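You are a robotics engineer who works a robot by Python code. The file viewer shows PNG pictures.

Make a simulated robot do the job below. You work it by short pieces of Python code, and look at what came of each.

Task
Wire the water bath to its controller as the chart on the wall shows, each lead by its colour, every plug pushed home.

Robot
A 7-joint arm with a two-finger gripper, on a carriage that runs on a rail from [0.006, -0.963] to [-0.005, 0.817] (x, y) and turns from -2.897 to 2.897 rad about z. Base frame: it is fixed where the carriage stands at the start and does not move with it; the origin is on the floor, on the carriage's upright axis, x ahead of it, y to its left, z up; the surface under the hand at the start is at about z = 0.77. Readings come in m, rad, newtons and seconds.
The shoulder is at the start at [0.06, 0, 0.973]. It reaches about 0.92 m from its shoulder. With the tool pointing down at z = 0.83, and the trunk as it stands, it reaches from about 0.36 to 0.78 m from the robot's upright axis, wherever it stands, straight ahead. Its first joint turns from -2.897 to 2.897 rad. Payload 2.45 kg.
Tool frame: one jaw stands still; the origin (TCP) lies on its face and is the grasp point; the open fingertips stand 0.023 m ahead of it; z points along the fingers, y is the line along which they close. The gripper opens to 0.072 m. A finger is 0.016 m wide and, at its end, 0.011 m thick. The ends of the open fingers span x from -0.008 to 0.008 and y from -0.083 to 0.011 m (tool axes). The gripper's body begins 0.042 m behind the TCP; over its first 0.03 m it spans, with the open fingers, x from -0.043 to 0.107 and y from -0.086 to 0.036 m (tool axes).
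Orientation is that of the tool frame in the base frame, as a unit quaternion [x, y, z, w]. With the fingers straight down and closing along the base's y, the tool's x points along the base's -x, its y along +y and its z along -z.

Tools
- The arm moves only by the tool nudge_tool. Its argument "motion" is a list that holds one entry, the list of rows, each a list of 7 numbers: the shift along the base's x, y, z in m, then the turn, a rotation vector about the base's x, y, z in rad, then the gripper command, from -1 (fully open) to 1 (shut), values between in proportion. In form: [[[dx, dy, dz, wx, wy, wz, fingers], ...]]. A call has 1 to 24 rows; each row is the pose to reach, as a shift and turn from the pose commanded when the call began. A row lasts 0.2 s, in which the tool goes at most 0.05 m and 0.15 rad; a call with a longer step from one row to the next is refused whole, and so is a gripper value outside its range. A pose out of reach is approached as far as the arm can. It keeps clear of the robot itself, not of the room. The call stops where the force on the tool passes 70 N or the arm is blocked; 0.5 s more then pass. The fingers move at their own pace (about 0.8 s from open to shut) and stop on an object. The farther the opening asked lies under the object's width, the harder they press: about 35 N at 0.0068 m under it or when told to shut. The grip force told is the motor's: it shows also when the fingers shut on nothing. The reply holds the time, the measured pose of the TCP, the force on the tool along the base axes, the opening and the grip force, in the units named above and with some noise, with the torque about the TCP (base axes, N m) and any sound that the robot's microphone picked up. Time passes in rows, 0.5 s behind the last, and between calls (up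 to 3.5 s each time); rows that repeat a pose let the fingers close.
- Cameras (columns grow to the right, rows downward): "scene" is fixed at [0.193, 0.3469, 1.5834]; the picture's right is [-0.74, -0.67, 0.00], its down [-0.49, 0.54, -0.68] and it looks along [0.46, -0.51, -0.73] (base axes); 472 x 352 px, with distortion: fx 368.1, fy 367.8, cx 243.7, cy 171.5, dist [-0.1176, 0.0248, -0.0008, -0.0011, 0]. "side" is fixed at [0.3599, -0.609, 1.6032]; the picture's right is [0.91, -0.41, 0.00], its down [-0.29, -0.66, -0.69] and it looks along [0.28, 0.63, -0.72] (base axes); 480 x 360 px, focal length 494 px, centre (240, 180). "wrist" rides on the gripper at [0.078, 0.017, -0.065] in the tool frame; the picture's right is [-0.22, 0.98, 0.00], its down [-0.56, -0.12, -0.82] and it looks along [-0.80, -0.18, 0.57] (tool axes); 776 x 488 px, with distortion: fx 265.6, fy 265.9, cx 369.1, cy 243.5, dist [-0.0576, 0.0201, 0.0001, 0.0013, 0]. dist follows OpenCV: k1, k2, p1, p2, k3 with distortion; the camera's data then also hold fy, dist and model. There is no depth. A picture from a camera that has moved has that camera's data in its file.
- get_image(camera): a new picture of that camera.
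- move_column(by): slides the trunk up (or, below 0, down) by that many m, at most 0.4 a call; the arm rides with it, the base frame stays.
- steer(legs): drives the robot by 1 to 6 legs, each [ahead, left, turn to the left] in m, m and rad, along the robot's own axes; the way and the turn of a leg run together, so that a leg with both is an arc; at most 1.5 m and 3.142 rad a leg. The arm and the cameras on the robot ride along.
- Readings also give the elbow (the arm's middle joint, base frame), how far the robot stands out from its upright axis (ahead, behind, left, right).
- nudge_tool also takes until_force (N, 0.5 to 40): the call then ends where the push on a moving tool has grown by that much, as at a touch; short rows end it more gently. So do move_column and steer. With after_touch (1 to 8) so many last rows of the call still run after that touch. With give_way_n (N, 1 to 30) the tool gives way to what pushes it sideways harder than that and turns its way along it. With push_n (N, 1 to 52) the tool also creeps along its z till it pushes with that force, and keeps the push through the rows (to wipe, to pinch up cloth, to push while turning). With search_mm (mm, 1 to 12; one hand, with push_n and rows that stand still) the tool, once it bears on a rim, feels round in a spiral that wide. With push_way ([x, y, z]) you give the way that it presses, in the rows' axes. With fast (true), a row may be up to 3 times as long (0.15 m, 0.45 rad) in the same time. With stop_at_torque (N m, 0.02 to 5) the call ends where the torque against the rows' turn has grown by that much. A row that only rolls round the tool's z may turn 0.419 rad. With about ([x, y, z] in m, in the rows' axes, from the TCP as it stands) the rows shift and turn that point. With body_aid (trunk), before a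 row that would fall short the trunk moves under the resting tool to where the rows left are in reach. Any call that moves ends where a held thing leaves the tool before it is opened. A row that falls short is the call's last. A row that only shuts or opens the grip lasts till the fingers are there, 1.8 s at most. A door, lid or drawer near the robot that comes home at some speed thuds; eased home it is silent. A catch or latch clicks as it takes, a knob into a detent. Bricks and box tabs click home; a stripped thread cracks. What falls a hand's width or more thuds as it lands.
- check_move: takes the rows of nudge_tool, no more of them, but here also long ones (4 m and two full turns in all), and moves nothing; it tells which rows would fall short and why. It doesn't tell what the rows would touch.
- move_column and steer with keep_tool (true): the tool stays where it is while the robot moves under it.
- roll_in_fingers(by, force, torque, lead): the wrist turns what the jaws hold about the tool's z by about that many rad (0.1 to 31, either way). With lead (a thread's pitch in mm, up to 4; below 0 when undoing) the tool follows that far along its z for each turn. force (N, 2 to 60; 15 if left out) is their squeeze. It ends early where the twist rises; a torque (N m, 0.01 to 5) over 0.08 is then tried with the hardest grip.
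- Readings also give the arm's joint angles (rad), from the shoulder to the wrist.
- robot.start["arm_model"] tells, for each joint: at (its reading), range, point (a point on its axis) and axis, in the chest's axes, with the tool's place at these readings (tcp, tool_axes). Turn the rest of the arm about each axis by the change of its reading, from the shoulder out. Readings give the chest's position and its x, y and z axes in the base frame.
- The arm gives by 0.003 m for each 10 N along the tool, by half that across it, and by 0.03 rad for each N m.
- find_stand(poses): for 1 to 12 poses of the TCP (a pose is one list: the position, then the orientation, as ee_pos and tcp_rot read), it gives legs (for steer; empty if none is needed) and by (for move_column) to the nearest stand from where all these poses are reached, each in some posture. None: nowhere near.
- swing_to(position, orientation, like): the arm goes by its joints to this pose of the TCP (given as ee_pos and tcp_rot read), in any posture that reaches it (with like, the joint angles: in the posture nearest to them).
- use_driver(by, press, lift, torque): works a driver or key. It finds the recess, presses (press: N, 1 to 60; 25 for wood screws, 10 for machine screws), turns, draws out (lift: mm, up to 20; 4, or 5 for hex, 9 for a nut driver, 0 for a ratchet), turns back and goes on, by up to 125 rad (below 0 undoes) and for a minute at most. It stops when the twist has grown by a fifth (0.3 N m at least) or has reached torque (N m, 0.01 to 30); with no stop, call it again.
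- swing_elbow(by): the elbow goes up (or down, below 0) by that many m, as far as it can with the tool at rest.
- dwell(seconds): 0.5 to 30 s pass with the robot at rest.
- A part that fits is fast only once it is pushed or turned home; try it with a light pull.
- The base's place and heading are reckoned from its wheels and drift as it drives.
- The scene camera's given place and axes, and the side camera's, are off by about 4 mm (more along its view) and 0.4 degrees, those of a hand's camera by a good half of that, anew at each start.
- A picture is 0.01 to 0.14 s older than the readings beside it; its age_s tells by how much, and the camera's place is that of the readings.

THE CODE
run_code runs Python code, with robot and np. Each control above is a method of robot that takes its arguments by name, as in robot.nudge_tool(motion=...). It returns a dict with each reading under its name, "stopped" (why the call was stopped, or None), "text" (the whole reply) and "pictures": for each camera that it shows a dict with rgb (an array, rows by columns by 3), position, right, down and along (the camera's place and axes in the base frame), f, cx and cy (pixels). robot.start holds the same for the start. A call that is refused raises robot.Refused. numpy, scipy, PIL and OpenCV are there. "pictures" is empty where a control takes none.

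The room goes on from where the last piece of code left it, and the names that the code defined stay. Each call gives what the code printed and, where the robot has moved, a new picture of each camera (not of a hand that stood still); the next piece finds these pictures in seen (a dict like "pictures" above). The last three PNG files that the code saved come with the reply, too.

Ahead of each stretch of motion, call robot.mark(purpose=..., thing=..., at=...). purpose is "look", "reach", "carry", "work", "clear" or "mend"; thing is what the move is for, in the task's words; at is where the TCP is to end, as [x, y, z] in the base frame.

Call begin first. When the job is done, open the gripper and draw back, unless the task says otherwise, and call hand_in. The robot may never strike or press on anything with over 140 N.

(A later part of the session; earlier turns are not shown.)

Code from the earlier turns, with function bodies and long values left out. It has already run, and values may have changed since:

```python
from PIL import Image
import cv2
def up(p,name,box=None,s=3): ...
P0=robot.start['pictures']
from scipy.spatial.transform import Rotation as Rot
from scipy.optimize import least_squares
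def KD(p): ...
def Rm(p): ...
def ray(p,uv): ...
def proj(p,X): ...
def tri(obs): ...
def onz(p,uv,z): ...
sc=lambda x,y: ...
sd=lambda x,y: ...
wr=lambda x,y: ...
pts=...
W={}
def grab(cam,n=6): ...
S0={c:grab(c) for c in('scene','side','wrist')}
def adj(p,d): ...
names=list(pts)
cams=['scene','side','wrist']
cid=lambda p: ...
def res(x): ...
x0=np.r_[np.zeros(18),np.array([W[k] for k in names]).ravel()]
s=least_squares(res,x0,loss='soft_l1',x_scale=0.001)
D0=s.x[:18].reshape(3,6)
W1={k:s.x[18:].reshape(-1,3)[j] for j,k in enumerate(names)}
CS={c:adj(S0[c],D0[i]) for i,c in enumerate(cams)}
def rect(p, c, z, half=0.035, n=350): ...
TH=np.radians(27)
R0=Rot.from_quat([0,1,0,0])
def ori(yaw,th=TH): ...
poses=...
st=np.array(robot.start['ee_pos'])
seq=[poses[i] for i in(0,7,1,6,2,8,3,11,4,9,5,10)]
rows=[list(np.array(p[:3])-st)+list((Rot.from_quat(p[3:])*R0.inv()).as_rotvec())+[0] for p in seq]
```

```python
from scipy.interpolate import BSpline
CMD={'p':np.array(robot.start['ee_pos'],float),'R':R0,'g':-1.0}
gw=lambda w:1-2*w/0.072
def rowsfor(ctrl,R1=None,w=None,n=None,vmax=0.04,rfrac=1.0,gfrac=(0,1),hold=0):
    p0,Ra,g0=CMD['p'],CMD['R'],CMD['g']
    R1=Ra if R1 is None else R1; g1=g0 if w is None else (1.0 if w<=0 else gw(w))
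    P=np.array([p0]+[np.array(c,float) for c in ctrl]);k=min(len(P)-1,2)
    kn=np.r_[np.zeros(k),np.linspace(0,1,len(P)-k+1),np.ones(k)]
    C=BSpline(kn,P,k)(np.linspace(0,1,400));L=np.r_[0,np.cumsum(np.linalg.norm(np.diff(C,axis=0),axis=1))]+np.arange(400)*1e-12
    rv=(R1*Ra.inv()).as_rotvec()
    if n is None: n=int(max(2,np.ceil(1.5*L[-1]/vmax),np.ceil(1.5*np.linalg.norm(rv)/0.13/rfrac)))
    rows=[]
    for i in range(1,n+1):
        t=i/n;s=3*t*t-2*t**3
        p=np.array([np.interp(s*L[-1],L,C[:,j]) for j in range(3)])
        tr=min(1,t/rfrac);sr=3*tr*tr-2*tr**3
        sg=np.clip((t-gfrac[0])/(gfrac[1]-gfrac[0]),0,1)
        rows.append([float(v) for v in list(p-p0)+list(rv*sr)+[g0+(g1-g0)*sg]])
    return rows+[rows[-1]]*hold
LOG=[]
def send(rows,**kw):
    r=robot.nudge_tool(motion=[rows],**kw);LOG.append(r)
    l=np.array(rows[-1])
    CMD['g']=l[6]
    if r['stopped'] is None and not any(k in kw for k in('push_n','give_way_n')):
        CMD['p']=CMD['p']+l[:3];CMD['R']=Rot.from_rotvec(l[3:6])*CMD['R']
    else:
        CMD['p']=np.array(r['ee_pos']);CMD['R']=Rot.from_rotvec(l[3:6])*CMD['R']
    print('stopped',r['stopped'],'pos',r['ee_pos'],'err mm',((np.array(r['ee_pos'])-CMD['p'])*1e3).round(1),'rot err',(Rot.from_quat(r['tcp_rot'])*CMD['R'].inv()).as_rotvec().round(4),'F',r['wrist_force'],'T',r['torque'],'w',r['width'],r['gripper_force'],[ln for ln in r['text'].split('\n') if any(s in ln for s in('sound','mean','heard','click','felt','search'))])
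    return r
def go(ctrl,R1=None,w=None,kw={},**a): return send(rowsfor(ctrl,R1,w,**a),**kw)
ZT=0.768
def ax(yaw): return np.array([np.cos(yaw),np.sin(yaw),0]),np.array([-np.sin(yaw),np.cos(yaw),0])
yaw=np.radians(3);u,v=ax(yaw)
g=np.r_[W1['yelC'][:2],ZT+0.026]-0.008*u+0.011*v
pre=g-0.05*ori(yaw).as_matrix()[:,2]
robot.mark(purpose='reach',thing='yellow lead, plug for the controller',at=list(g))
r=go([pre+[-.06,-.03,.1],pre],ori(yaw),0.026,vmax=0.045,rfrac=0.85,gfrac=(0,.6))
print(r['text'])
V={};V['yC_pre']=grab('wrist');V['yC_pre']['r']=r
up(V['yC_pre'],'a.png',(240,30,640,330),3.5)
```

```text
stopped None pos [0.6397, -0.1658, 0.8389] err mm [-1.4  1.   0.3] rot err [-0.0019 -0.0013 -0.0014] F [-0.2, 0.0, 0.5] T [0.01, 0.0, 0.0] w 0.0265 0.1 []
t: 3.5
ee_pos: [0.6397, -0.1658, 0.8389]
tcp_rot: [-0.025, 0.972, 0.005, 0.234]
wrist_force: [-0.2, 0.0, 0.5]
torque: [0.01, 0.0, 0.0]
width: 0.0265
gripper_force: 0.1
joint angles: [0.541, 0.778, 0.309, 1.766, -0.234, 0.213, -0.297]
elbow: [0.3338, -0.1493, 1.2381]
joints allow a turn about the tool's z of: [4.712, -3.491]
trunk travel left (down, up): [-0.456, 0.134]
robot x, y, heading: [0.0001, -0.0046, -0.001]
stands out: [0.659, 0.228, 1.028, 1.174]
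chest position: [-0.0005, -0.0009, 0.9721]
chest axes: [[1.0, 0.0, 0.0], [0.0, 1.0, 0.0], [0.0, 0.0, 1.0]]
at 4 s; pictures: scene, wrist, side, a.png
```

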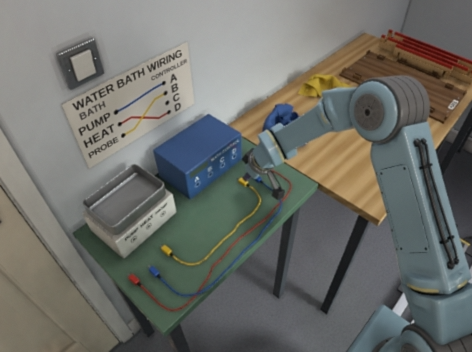

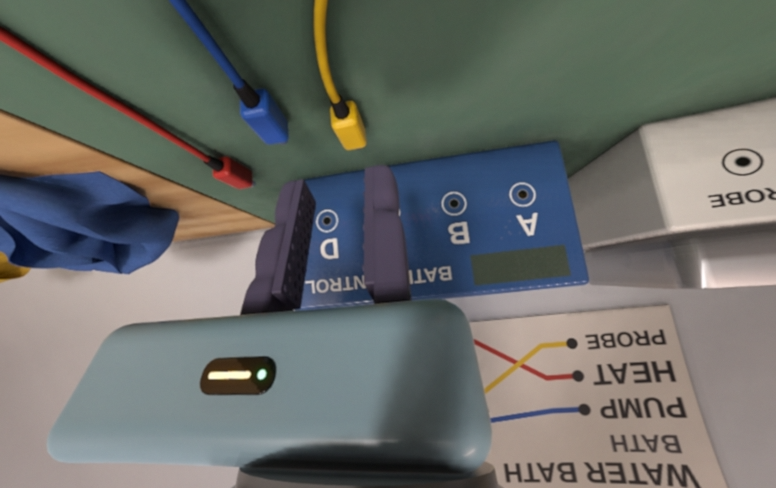

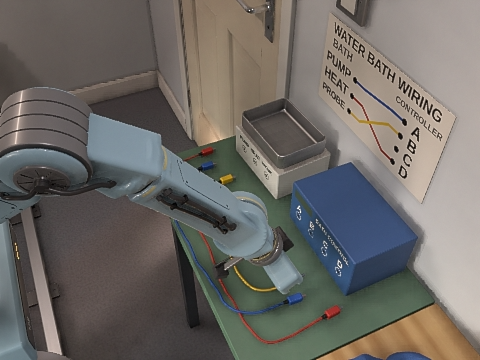

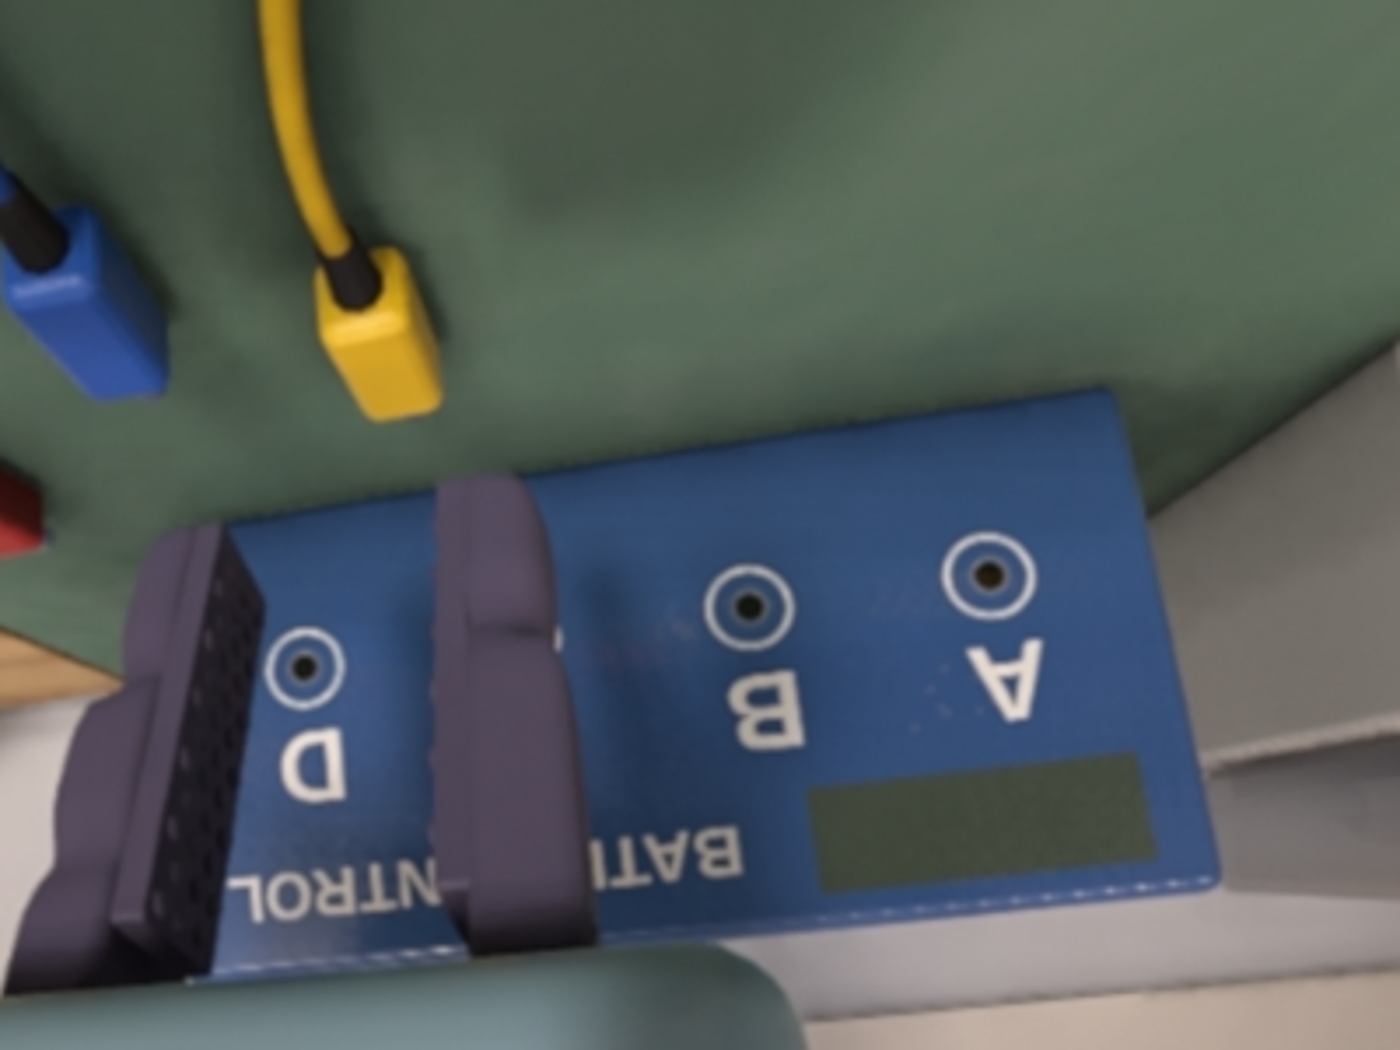

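```python
from scipy import ndimage as ndi
from scipy.optimize import minimize
from scipy.spatial import ConvexHull
V['w0']=S0['wrist'];V['sc0']=S0['scene'];V['sd0']=S0['side']
def kind(p): return {352:0,360:1,488:2}[p['rgb'].shape[0]]
# camera corrections in the camera's own axes
def adjc(p,d):
    R=Rm(p);q=dict(p);q['position']=np.array(p['position'])+R.T@d[:3]
    R2=Rot.from_rotvec(d[3:]).as_matrix().T@R;q['right'],q['down'],q['along']=R2;return q
DC=np.array([np.r_[Rm(S0[c])@D0[i,:3],Rm(S0[c])@D0[i,3:]] for i,c in enumerate(cams)])
cam=lambda p:adjc(p,DC[kind(p)])
SOCK={k:W1[k].copy() for k in('A','B','C','D','PUMP','HEAT','PROBE')}
FY={'ctl':np.radians(.7),'bath':np.radians(4.2)}
box=lambda k:'ctl' if len(k)==1 else 'bath'
def ringfit(p,k,rng=0.006,R=0.0087,show=False,arc=None):
    c=cam(p);u,v=ax(FY[box(k)]);z=np.array([0,0,1.]);X=SOCK[k]
    G=p['rgb'][...,0].astype(float);sg=1 if box(k)=='ctl' else -1
    a=np.linspace(0,2*np.pi,72,endpoint=False) if arc is None else np.radians(np.linspace(*arc,60))
    def val(Xc,r):
        uv=proj(c,Xc+r*(np.outer(np.cos(a),v)+np.outer(np.sin(a),z)));return ndi.map_coordinates(G,[uv[:,1],uv[:,0]],order=3,prefilter=False,mode='nearest')
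    def f(x):
        Xc=X+x[0]*1e-3*v+x[1]*1e-3*z;r=x[2]*1e-3
        return -sg*np.mean(val(Xc,r)-.5*(val(Xc,r-.002)+val(Xc,r+.002)))
    gs=np.arange(-rng*1e3,rng*1e3+.1,.75)
    b=min(([i,j,R*1e3] for i in gs for j in gs),key=f)
    o=minimize(f,b,method='Nelder-Mead',options={'initial_simplex':np.array(b)+np.r_[np.zeros((1,3)),np.eye(3)*.4],'xatol':.005})
    if show:print(k,o.x.round(2),round(o.fun,1))
    return proj(c,X+o.x[0]*1e-3*v+o.x[1]*1e-3*z)
OBS={}
for n,ks in(('yC_pre',['A','B','D','PROBE']),('w0',list(SOCK)),('sc0',list(SOCK)),('sd0',list(SOCK))):
    print(n)
    for k in ks:OBS[n,k]=ringfit(V[n],k,show=True,rng=.006 if n=='yC_pre' else .003)
im=V['yC_pre']['rgb']
up(V['yC_pre'],'a.png',(200,70,400,200),7)
up(V['yC_pre'],'b.png',(520,90,776,310),5)
```

```text
yC_pre
A [0.27 0.77 8.51] -102.1
B [0.04 0.81 8.49] -87.0
D [0.54 0.66 8.52] -88.5
PROBE [-0.57  1.73  8.48] -95.7
w0
A [ 0.14 -0.38  8.32] -15.7
B [-0.26 -0.22  8.34] -15.2
C [ 0.1  -0.46  8.27] -13.6
D [-0.15  0.03  8.21] -12.2
PUMP [0.43 1.02 8.98] -6.8
HEAT [-0.13  0.68  8.36] -11.8
PROBE [-0.37  1.01  8.4 ] -10.4
sc0
A [-0.5  -1.25  7.28] -3.3
B [-0.94 -0.34  7.59] -2.6
C [-0.98 -1.54  7.34] -3.2
D [ 0.43 -0.2   7.37] -3.5
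PUMP [0.66 0.47 8.43] -1.4
HEAT [0.41 2.17 7.4 ] -1.5
PROBE [ 0.54 -0.05  8.19] -1.2
sd0
A [ 0.64 -1.47  8.52] -15.2
B [-0.39 -1.32  8.5 ] -13.4
C [ 0.75 -1.7   8.45] -20.4
D [ 0.22 -1.23  8.25] -24.3
PUMP [0.2  0.62 8.7 ] -4.4
HEAT [-0.47  0.7   8.41] -5.6
PROBE [-0.8   1.34  9.18] -5.1
at 4 s; pictures: a.png, b.png
```

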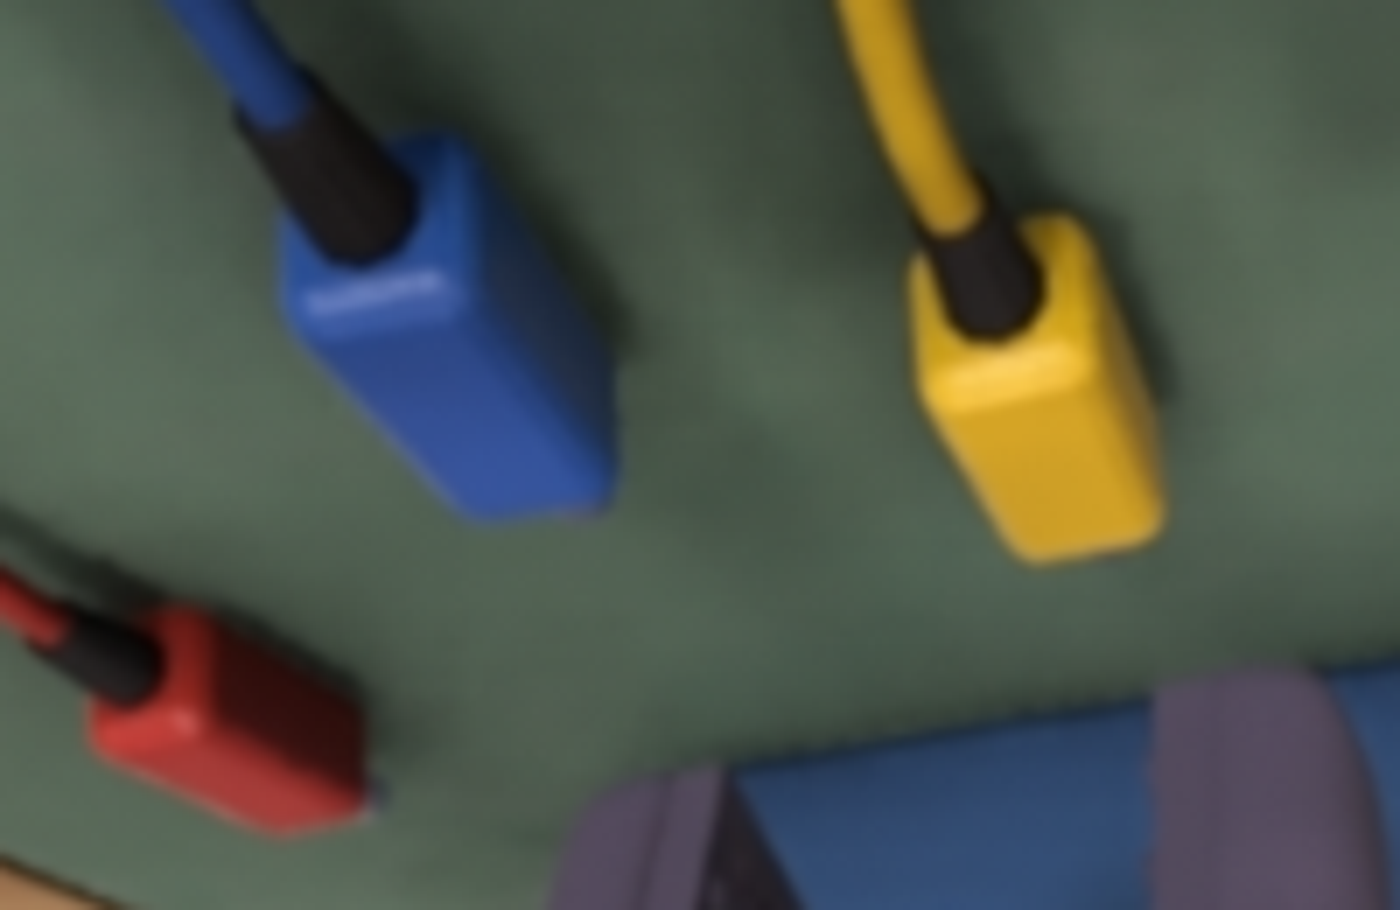

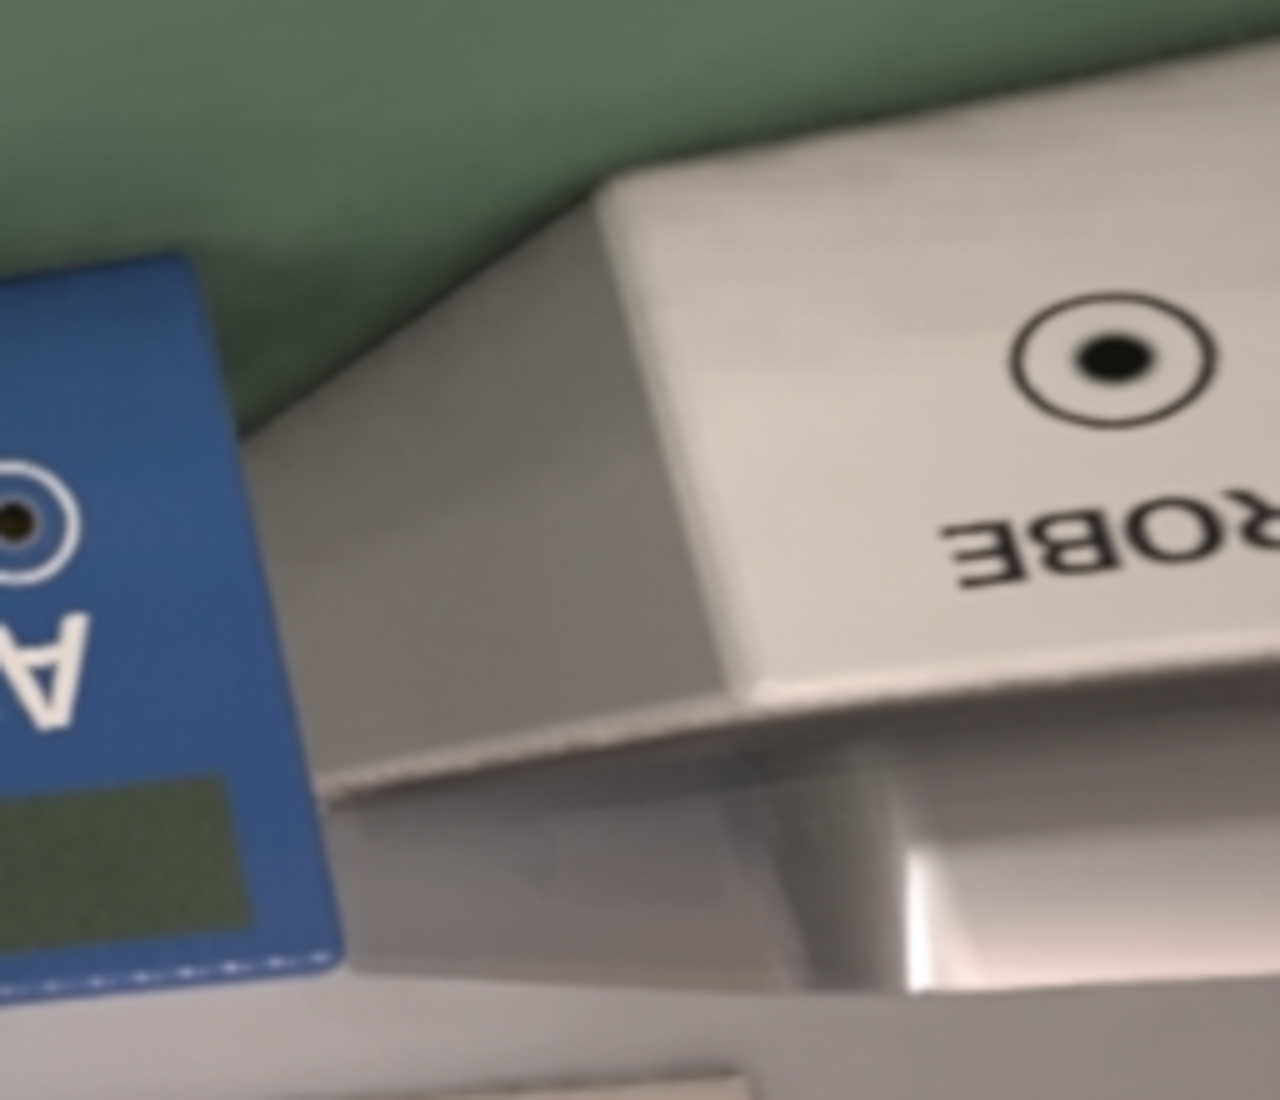

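```python
sph=np.array([[np.cos(e)*np.cos(a),np.cos(e)*np.sin(a),np.sin(e)] for e in np.radians([0,30,60,90]) for a in np.radians([0,30,60,90])])
sph=np.unique(sph.round(6),axis=0)
SG=np.array([[a,b,c] for a in(-1,1) for b in(-1,1) for c in(-1,1)])
def boxpts(dim,r=0.002): return np.vstack([(np.array(dim)/2-r+r*sph)*s for s in SG])
def hull(c,pos,R,dim):
    X=pos+R.apply(boxpts(dim));Xc=(X-c['position'])@Rm(c).T
    n=Xc[:,:2]/Xc[:,2:]*c['f'];return ConvexHull(n)
def topix(c,n): 
    K,D=KD(c);return cv2.projectPoints(np.c_[n/c['f'],np.ones(len(n))],np.zeros(3),np.zeros(3),K,D)[0][:,0]
def iscol(rgb,col):
    r,g,b=rgb[...,0],rgb[...,1],rgb[...,2]
    return {'y':(r>1.8*b)&(g>1.5*b)&(r>g)&(r>60),'b':(b>1.5*r)&(b>1.22*g)&(b>35),'r':(r>1.7*g)&(r>1.7*b)&(r>35)}[col]
def edges(p,pos,R,dim,col,rng=3,keep=None):
    c=cam(p);H=hull(c,pos,R,dim);P=H.points[H.vertices];P=np.vstack([P,P[:1]])
    L=np.r_[0,np.cumsum(np.linalg.norm(np.diff(P,axis=0),axis=1))];s=np.arange(0,L[-1],1.5)
    at=lambda s:np.c_[np.interp(s%L[-1],L,P[:,0]),np.interp(s%L[-1],L,P[:,1])]
    Q=at(s);T=at(s+.7)-at(s-.7);T/=np.linalg.norm(T,axis=1)[:,None];N=np.c_[T[:,1],-T[:,0]]
    I=p['rgb'].astype(float);out=[];ts=np.arange(-rng-3,rng+3.01,.25)
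    for q,nn in zip(Q,N):
        uv=topix(c,q+ts[:,None]*nn)
        if uv.min()<0 or uv[:,0].max()>I.shape[1]-1 or uv[:,1].max()>I.shape[0]-1: continue
        C=np.stack([ndi.map_coordinates(I[...,j],[uv[:,1],uv[:,0]],order=1) for j in range(3)],1)
        m=iscol(C,col);idx=[i for i in range(10,len(ts)-11) if m[i] and not m[i+1] and m[i-8:i].all() and not m[i+1:i+10].any()]
        if not idx: continue
        i=min(idx,key=lambda i:abs(ts[i]));ci,co=C[i-9],C[i+9]
        if co.max()<48 and abs(co[0]-co[1])<8 and co[1]<=co[0]+1: continue
        d=ci-co;a=(C-co)@d/(d@d)
        js=[j for j in range(i-9,i+9) if a[j]>=.5>a[j+1]]
        if not js: continue
        j=js[-1];t=ts[j]+.25*(a[j]-.5)/(a[j]-a[j+1]);e=q+t*nn
        if keep is None or keep(topix(c,e[None])[0],co): out.append(e)
    return np.array(out).reshape(-1,2)
def eres(p,pos,R,dim,E):
    if len(E)==0: return np.zeros(0)
    H=hull(cam(p),pos,R,dim);return (E@H.equations[:,:2].T+H.equations[:,2]).max(1)
def overlay(p,items,name=None,s=8,pad=25):
    c=cam(p);Hs=[hull(c,a,b,d) for a,b,d,E in items];Ps=[topix(c,H.points[H.vertices]) for H in Hs]
    A=np.vstack(Ps);x0,y0=np.maximum((A.min(0)-pad).astype(int),0);x1,y1=(A.max(0)+pad).astype(int)
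    im=cv2.resize(p['rgb'][y0:y1,x0:x1],None,fx=s,fy=s,interpolation=cv2.INTER_CUBIC)
    f=lambda P:((P-[x0,y0]+.5)*s).astype(np.int32)
    for P,it in zip(Ps,items):
        cv2.polylines(im,[f(P)],True,(255,255,255),1)
        if it[3] is not None and len(it[3]):
            for e in f(topix(c,it[3])):cv2.circle(im,tuple(int(t) for t in e),2,(255,0,255),-1)
    if name:Image.fromarray(im).save(name)
    return im
Rz=lambda a:Rot.from_euler('z',a)
PL={'yelC':[.6723,-.1762,3],'blueC':[.6522,-.2146,-4],'redC':[.7019,-.2676,4]}
x=np.r_[.028,.014,.014,.768,np.array([[a,b,np.radians(c)] for a,b,c in PL.values()]).ravel()]
vs=['yC_pre','w0','sd0']
def unpack(x,i): return np.r_[x[4+3*i:6+3*i],x[3]+x[2]/2],Rz(x[6+3*i]),x[:3]
for it in range(4):
    E={(n,i):edges(V[n],*unpack(x,i),k[0],rng=4 if it<2 else 2) for n in vs for i,k in enumerate(PL)}
    s=least_squares(lambda x:np.concatenate([eres(V[n],*unpack(x,i),e)*(1 if n=='yC_pre' else .7) for (n,i),e in E.items()]),x,loss='cauchy',f_scale=.4,x_scale=[1e-3]*4+[1e-3,1e-3,.03]*3,diff_step=None)
    x=s.x;print(x[:4].round(4),x[4:].reshape(3,3).round(4).tolist(),[len(e) for e in E.values()],np.median(abs(s.fun)).round(2))
overlay(V['yC_pre'],[(*unpack(x,i),E['yC_pre',i]) for i in range(3)],'a.png',7,12);
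overlay(V['sd0'],[(*unpack(x,i),E['sd0',i]) for i in range(3)],'b.png',14,8);
```

```text
[0.0274 0.0134 0.0133 0.768 ] [[0.6737, -0.1755, 0.0502], [0.6533, -0.2141, -0.0528], [0.7021, -0.267, 0.0547]] [90, 103, 64, 33, 36, 29, 30, 32, 30] 0.2
[0.0276 0.0135 0.0132 0.7681] [[0.6738, -0.1755, 0.0492], [0.6533, -0.2141, -0.0557], [0.7018, -0.2671, 0.0783]] [85, 101, 64, 32, 35, 28, 29, 31, 29] 0.19
[0.0275 0.0135 0.0132 0.7681] [[0.6737, -0.1755, 0.0501], [0.6533, -0.2141, -0.0544], [0.702, -0.267, 0.0628]] [84, 101, 62, 32, 35, 28, 28, 31, 29] 0.19
[0.0276 0.0135 0.0132 0.7681] [[0.6738, -0.1755, 0.0495], [0.6533, -0.2141, -0.0549], [0.7019, -0.2671, 0.0694]] [84, 101, 63, 32, 35, 28, 28, 31, 29] 0.2
at 4 s; pictures: a.png, b.png
```

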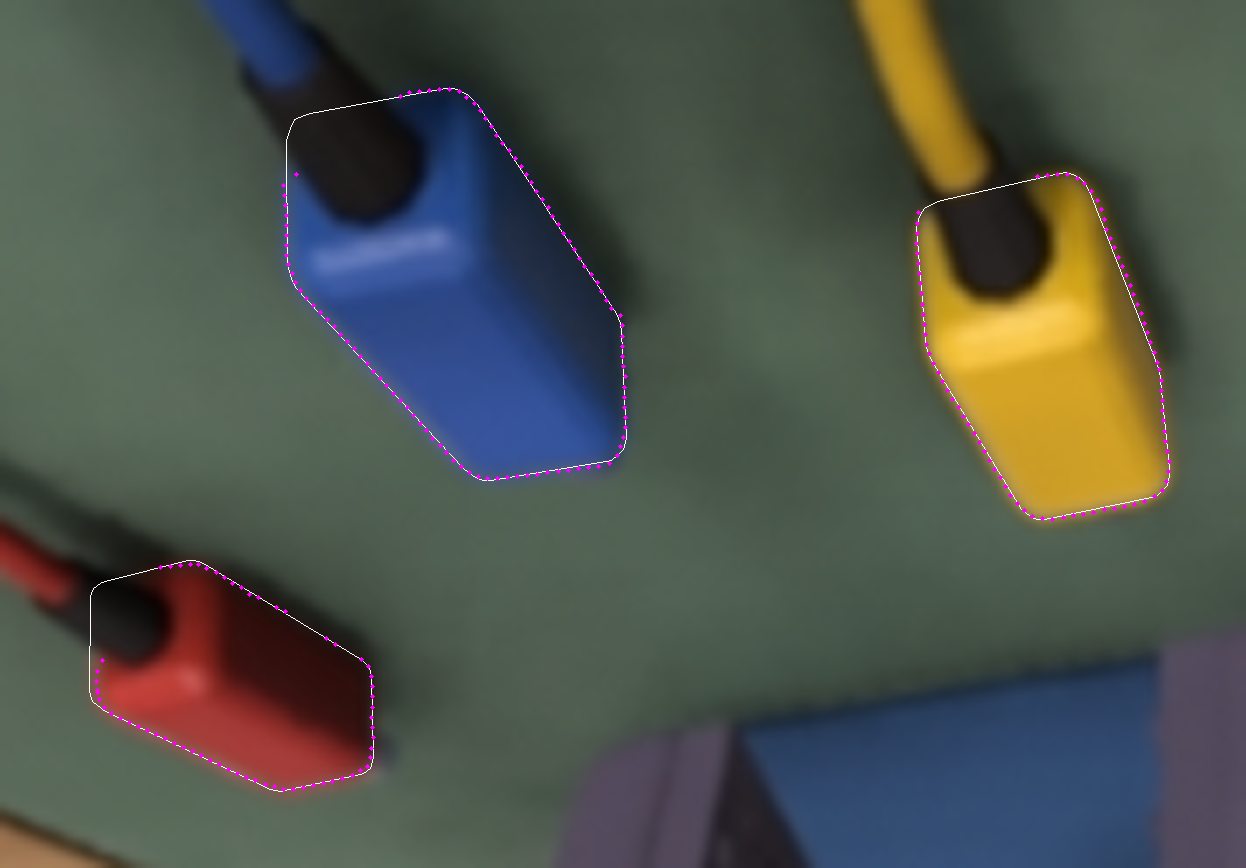

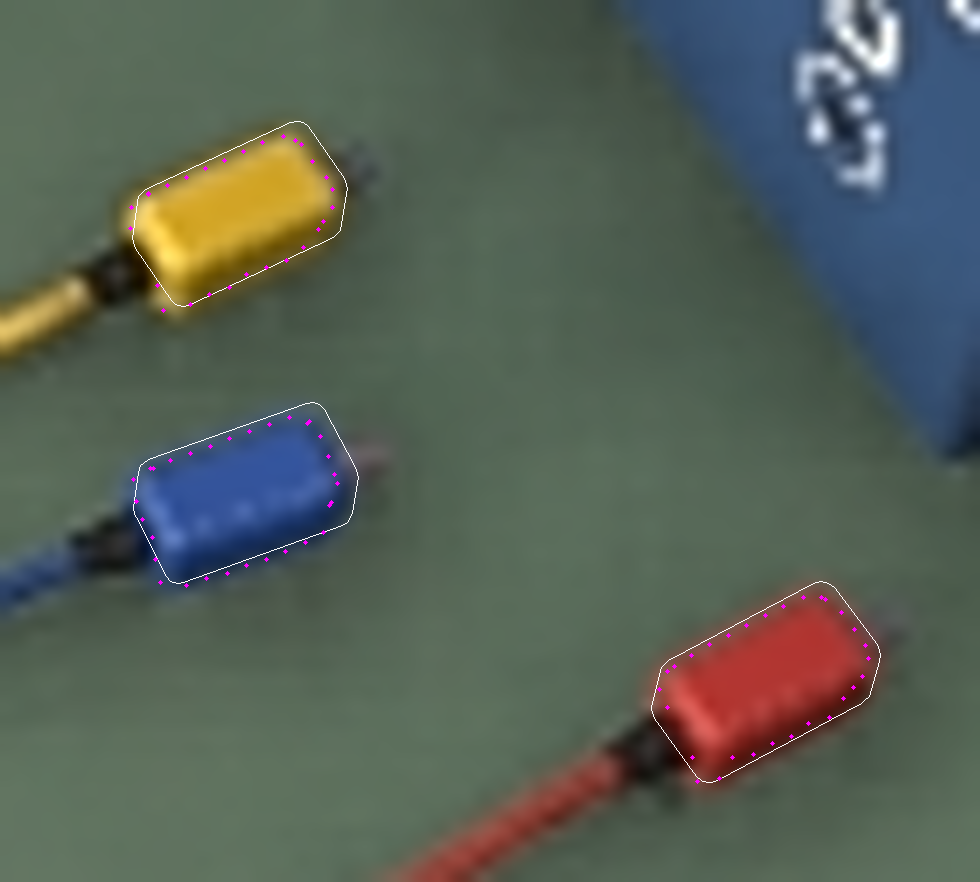

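```python
def camtool(r):
    p=r['pictures']['wrist'];Rt=Rot.from_quat(r['tcp_rot']).as_matrix()
    return Rt.T@(np.array(p['position'])-r['ee_pos']),Rm(p)@Rt
print(r['pictures'].keys())
for rr in(robot.start,r):
    if 'wrist' in rr['pictures']:print(*[a.round(4) for a in camtool(rr)])
CT_p,CT_R=camtool(robot.start)
def toolpose(p):
    Rt=CT_R.T@Rm(p);Rt=Rt.T
    return np.array(p['position'])-Rt@CT_p,Rot.from_matrix(Rt)
def fingerov(p,w,name,bx=(220,150,430,320),s=6):
    t,R=toolpose(p);c=cam(p)
    x0,y0,x1,y1=bx;im=cv2.resize(p['rgb'][y0:y1,x0:x1],None,fx=s,fy=s,interpolation=cv2.INTER_CUBIC)
    im=(255*(im/255.)**.65).astype(np.uint8)
    for y in(0,-w):
        P=proj(c,t+R.apply([[.008,y,-.02],[.008,y,.023],[-.008,y,.023],[-.008,y,-.02]]))
        cv2.polylines(im,[((P-[x0,y0]+.5)*s).astype(np.int32)],False,(0,255,0),1)
    Image.fromarray(im).save(name)
print(toolpose(V['yC_pre'])[0],DC.round(4))
fingerov(V['yC_pre'],.0265,'a.png');fingerov(V['w0'],.072,'b.png',(120,150,430,330),4)
```

```text
dict_keys([])
[ 0.0778  0.0179 -0.0647] [[-0.2173  0.9761 -0.0025]
 [-0.5588 -0.1265 -0.8196]
 [-0.8003 -0.1767  0.573 ]]
[ 0.63980004 -0.1661076   0.83827973] [[ 0.001   0.0016 -0.0017 -0.0029 -0.0006 -0.0044]
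 [ 0.0004  0.0024  0.0022 -0.0024  0.0055  0.0074]
 [-0.0001  0.0008  0.     -0.0001  0.0002  0.0007]]
at 4 s; pictures: a.png, b.png
```

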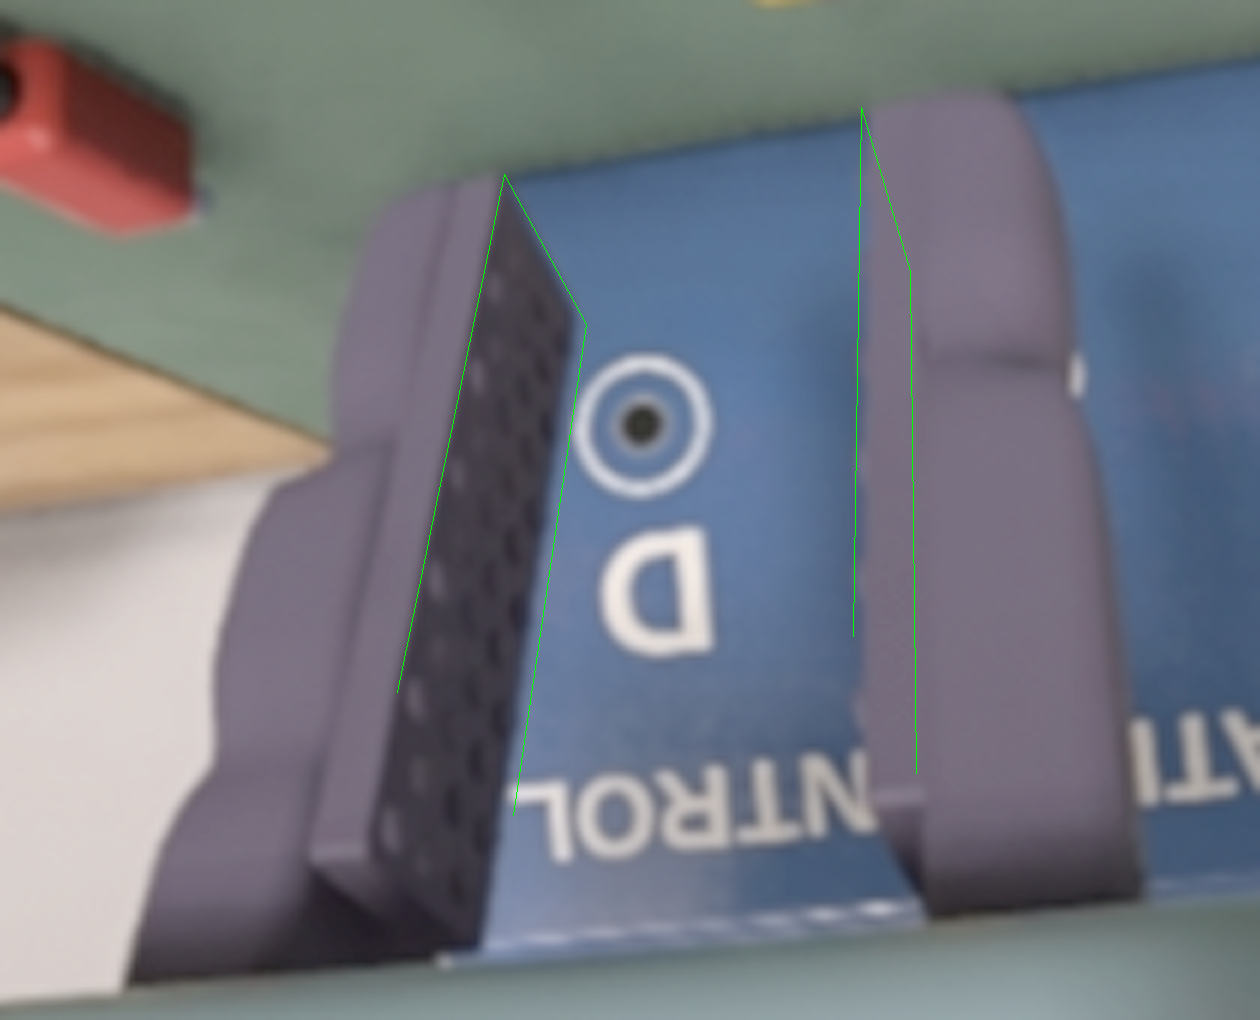

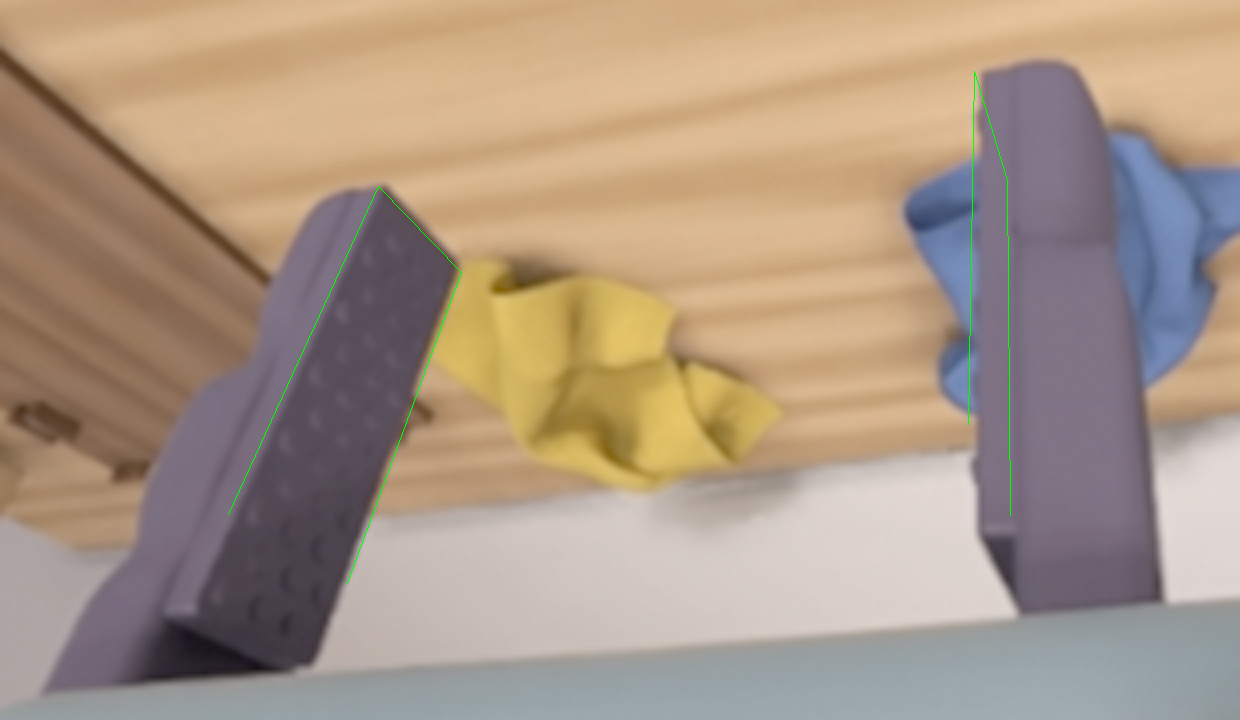

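```python
DIM=np.array([.0275,.0133,.0133]);ZT=0.7681
def graspose(c,yaw,gap=0.001):
    u,v=ax(yaw);return np.r_[c[:2],ZT+0.0260]-0.008*u+(DIM[1]/2+gap)*v
yaw=0.05;g=graspose(np.array([.6738,-.1755]),yaw)
err=toolpose(V['yC_pre'])[0]-CMD['p'];print(err,g)
robot.mark(purpose='reach',thing='yellow lead, plug for the controller',at=list(g))
r=go([g-err*[1,.5,0]],ori(yaw),0.023,n=6)
def look(n,r=None):
    V[n]=grab('wrist');V[n]['r']=r;t,R=toolpose(V[n]);print(n,'tcp',t.round(4),'vs cmd mm',((t-CMD['p'])*1e3).round(1),(R*CMD['R'].inv()).as_rotvec().round(4));return V[n]
p=look('yC_at',r)
up(p,'a.png',(240,90,480,300),5)
```

```text
[-0.00131047  0.00069607 -0.0002706 ] [ 0.66542766 -0.16825939  0.7941    ]
stopped None pos [0.6666, -0.169, 0.7945] err mm [-0.1 -0.4  0.4] rot err [ 0.     -0.0013  0.0014] F [-2.0, 1.7, 6.4] T [0.01, 0.02, 0.02] w 0.0224 0.0 []
yC_at tcp [ 0.6662 -0.1681  0.7949] vs cmd mm [-0.5  0.5  0.8] [-0.0017  0.002  -0.002 ]
at 5 s; pictures: scene, wrist, side, a.png
```

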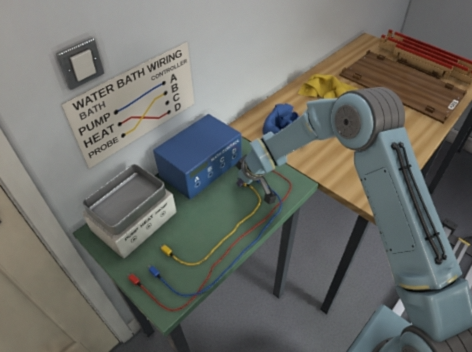

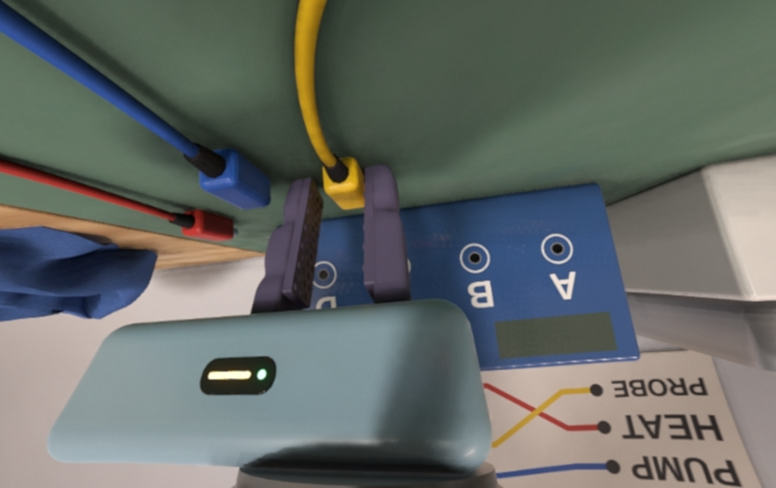

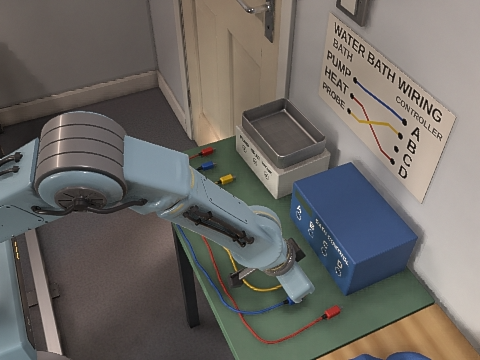

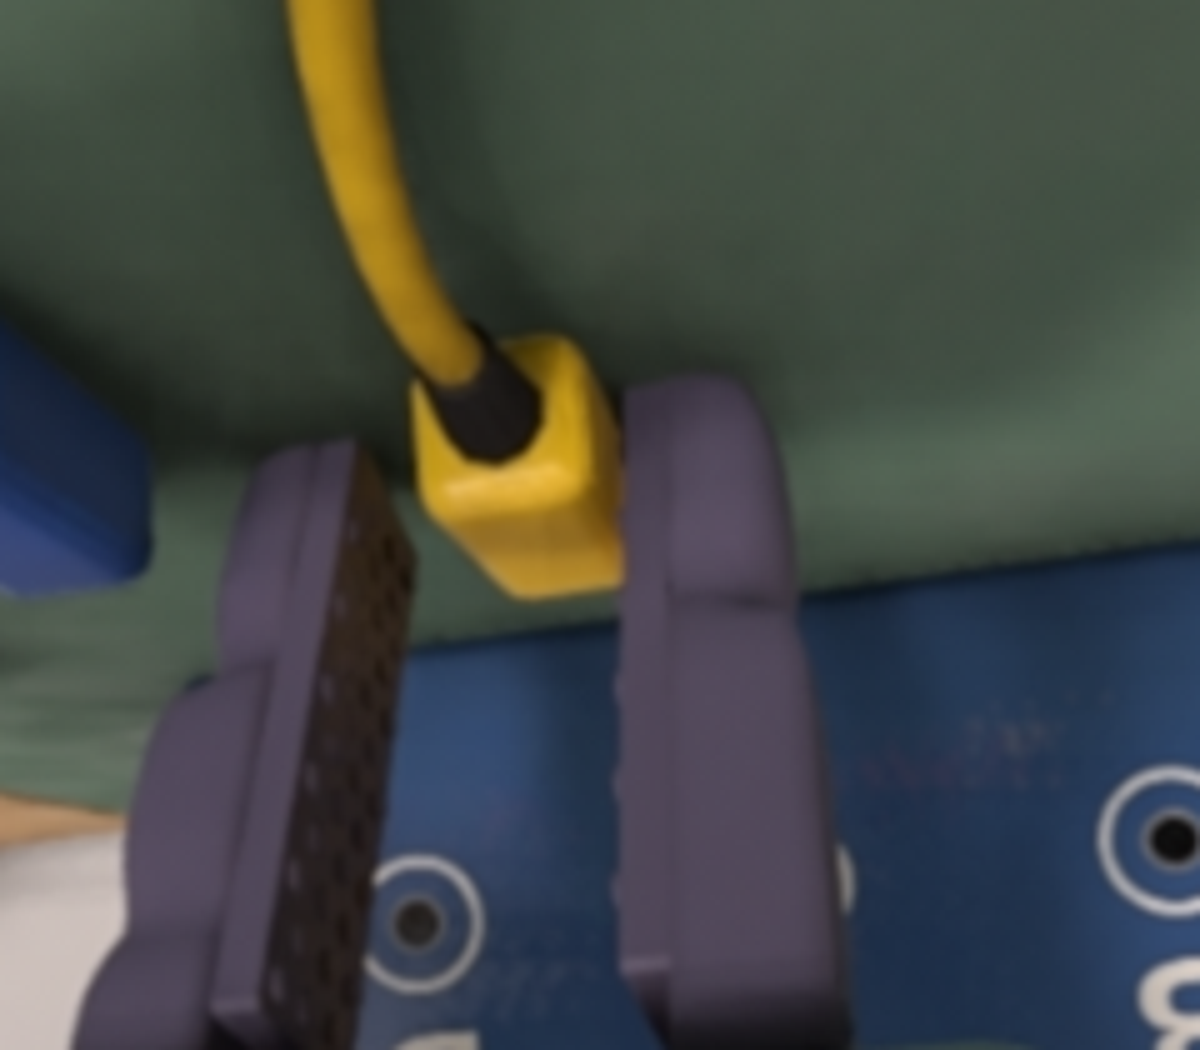

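```python
for k in('A','B','D'):OBS['yC_at',k]=ringfit(V['yC_at'],k,show=True)
PLG={k:x[4+3*i:7+3*i].copy() for i,k in enumerate(PL)}
EDG={(n,list(PL)[i]):e for (n,i),e in E.items()}
notfinger=lambda uv,co: not(uv[0]>361 and 160<uv[1])
def plugpose(k): return np.r_[PLG[k][:2],ZT+DIM[2]/2],Rz(PLG[k][2]),DIM
for k in PLG: EDG['yC_at',k]=edges(V['yC_at'],*plugpose(k),k[0],rng=4,keep=notfinger)
JIT={}
def cam(p):
    return adjc(p,DC[kind(p)]+p.get('jit',0))
SI={'A':0,'B':1,'C':2,'D':3,'PUMP':0,'HEAT':1,'PROBE':2}
BX=np.array([[.7415,-.0627,.8075,FY['ctl']],[.7247,.1684,.8075,FY['bath']]]);SP=0.05
def setsock():
    for k,i in SI.items():
        b=BX[0 if len(k)==1 else 1];SOCK[k]=b[:3]-i*SP*ax(b[3])[1]
    FY['ctl'],FY['bath']=BX[:,3]
def bundle(show=True):
    global ZT,SP
    wv=sorted({n for n,k in list(OBS)+list(EDG) if kind(V[n])==2});pk=list(PLG)
    def setx(x):
        global ZT,SP
        DC[:]=x[:18].reshape(3,6);BX[:]=x[18:26].reshape(2,4);SP=x[26];ZT=x[27];DIM[:]=x[28:31];setsock()
        for i,k in enumerate(pk):PLG[k]=x[31+3*i:34+3*i].copy()
        o=31+3*len(pk)
        for i,n in enumerate(wv):V[n]['jit']=x[o+6*i:o+6*i+6].copy()
    def f(x):
        setx(x);r=[];C={n:cam(V[n]) for n in {n for n,k in OBS}}
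        for (n,k),uv in OBS.items(): r.append((proj(C[n],SOCK[k])-uv)/(.1 if kind(V[n])==2 and n!='w0' else .3))
        for (n,k),e in EDG.items(): r.append(eres(V[n],*plugpose(k),e)/(.9 if kind(V[n])==2 and n!='w0' else 1.5))
        for i,(a,b) in enumerate([(.004,.005),(.004,.005),(.0012,.003)]): r+=[DC[i,:3]/a,DC[i,3:]/b]
        for n in wv:r.append(V[n]['jit']/np.r_[[.0003]*3,[.001]*3])
        r.append([(SP-.05)/.0002,(DIM[1]-DIM[2])/.0003])
        return np.concatenate(r)
    x0=np.r_[DC.ravel(),BX.ravel(),SP,ZT,DIM,np.ravel([PLG[k] for k in pk]),np.ravel([V[n].get('jit',np.zeros(6)) for n in wv])]
    s=least_squares(f,x0,loss='soft_l1',x_scale=1e-3,max_nfev=15);setx(s.x)
    if show:
        print('DC',DC[2].round(4),'BX',BX.round(4).tolist(),'SP',round(SP,4),'ZT',round(ZT,4),'DIM',DIM.round(4))
        print({k:v.round(4).tolist() for k,v in PLG.items()})
        print({n:(V[n]['jit']*1e3).round(1).tolist() for n in wv})
        print({a:(proj(cam(V[a[0]]),SOCK[a[1]])-uv).round(2).tolist() for a,uv in OBS.items() if kind(V[a[0]])==2 and a[0]!='w0'})
import time;t0=time.time();bundle();print(time.time()-t0)
for k in PLG: EDG['yC_at',k]=edges(V['yC_at'],*plugpose(k),k[0],rng=2,keep=notfinger)
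overlay(V['yC_at'],[(*plugpose(k),EDG['yC_at',k]) for k in PLG],'a.png',6,12);
fingerov(V['yC_pre'],.0265,'b.png')
```

```text
A [0.36 1.29 8.49] -124.6
B [0.25 1.4  8.5 ] -108.8
D [0.81 1.49 8.51] -55.2
DC [-0.0002  0.0003 -0.     -0.0002  0.0002  0.0006] BX [[0.7413, -0.0624, 0.8075, 0.0121], [0.7251, 0.1685, 0.808, 0.0734]] SP 0.05 ZT 0.7679 DIM [0.0275 0.0134 0.0133]
{'yelC': [0.6734, -0.1759, 0.0496], 'blueC': [0.6529, -0.214, -0.0549], 'redC': [0.7019, -0.2671, 0.0694]}
{'w0': [0.2, 0.4, 0.1, -0.3, -0.1, 0.3], 'yC_at': [-0.1, -0.7, -0.1, 0.2, -0.3, 0.1], 'yC_pre': [-0.1, -0.0, 0.0, -0.0, 0.4, -0.6]}
{('yC_pre', 'A'): [0.11, -0.21], ('yC_pre', 'B'): [0.05, -0.08], ('yC_pre', 'D'): [0.19, 0.13], ('yC_pre', 'PROBE'): [0.19, -0.01], ('yC_at', 'A'): [-0.03, 0.04], ('yC_at', 'B'): [-0.33, 0.04], ('yC_at', 'D'): [-0.04, -0.04]}
9.92897081375122
at 5 s; pictures: a.png, b.png
```

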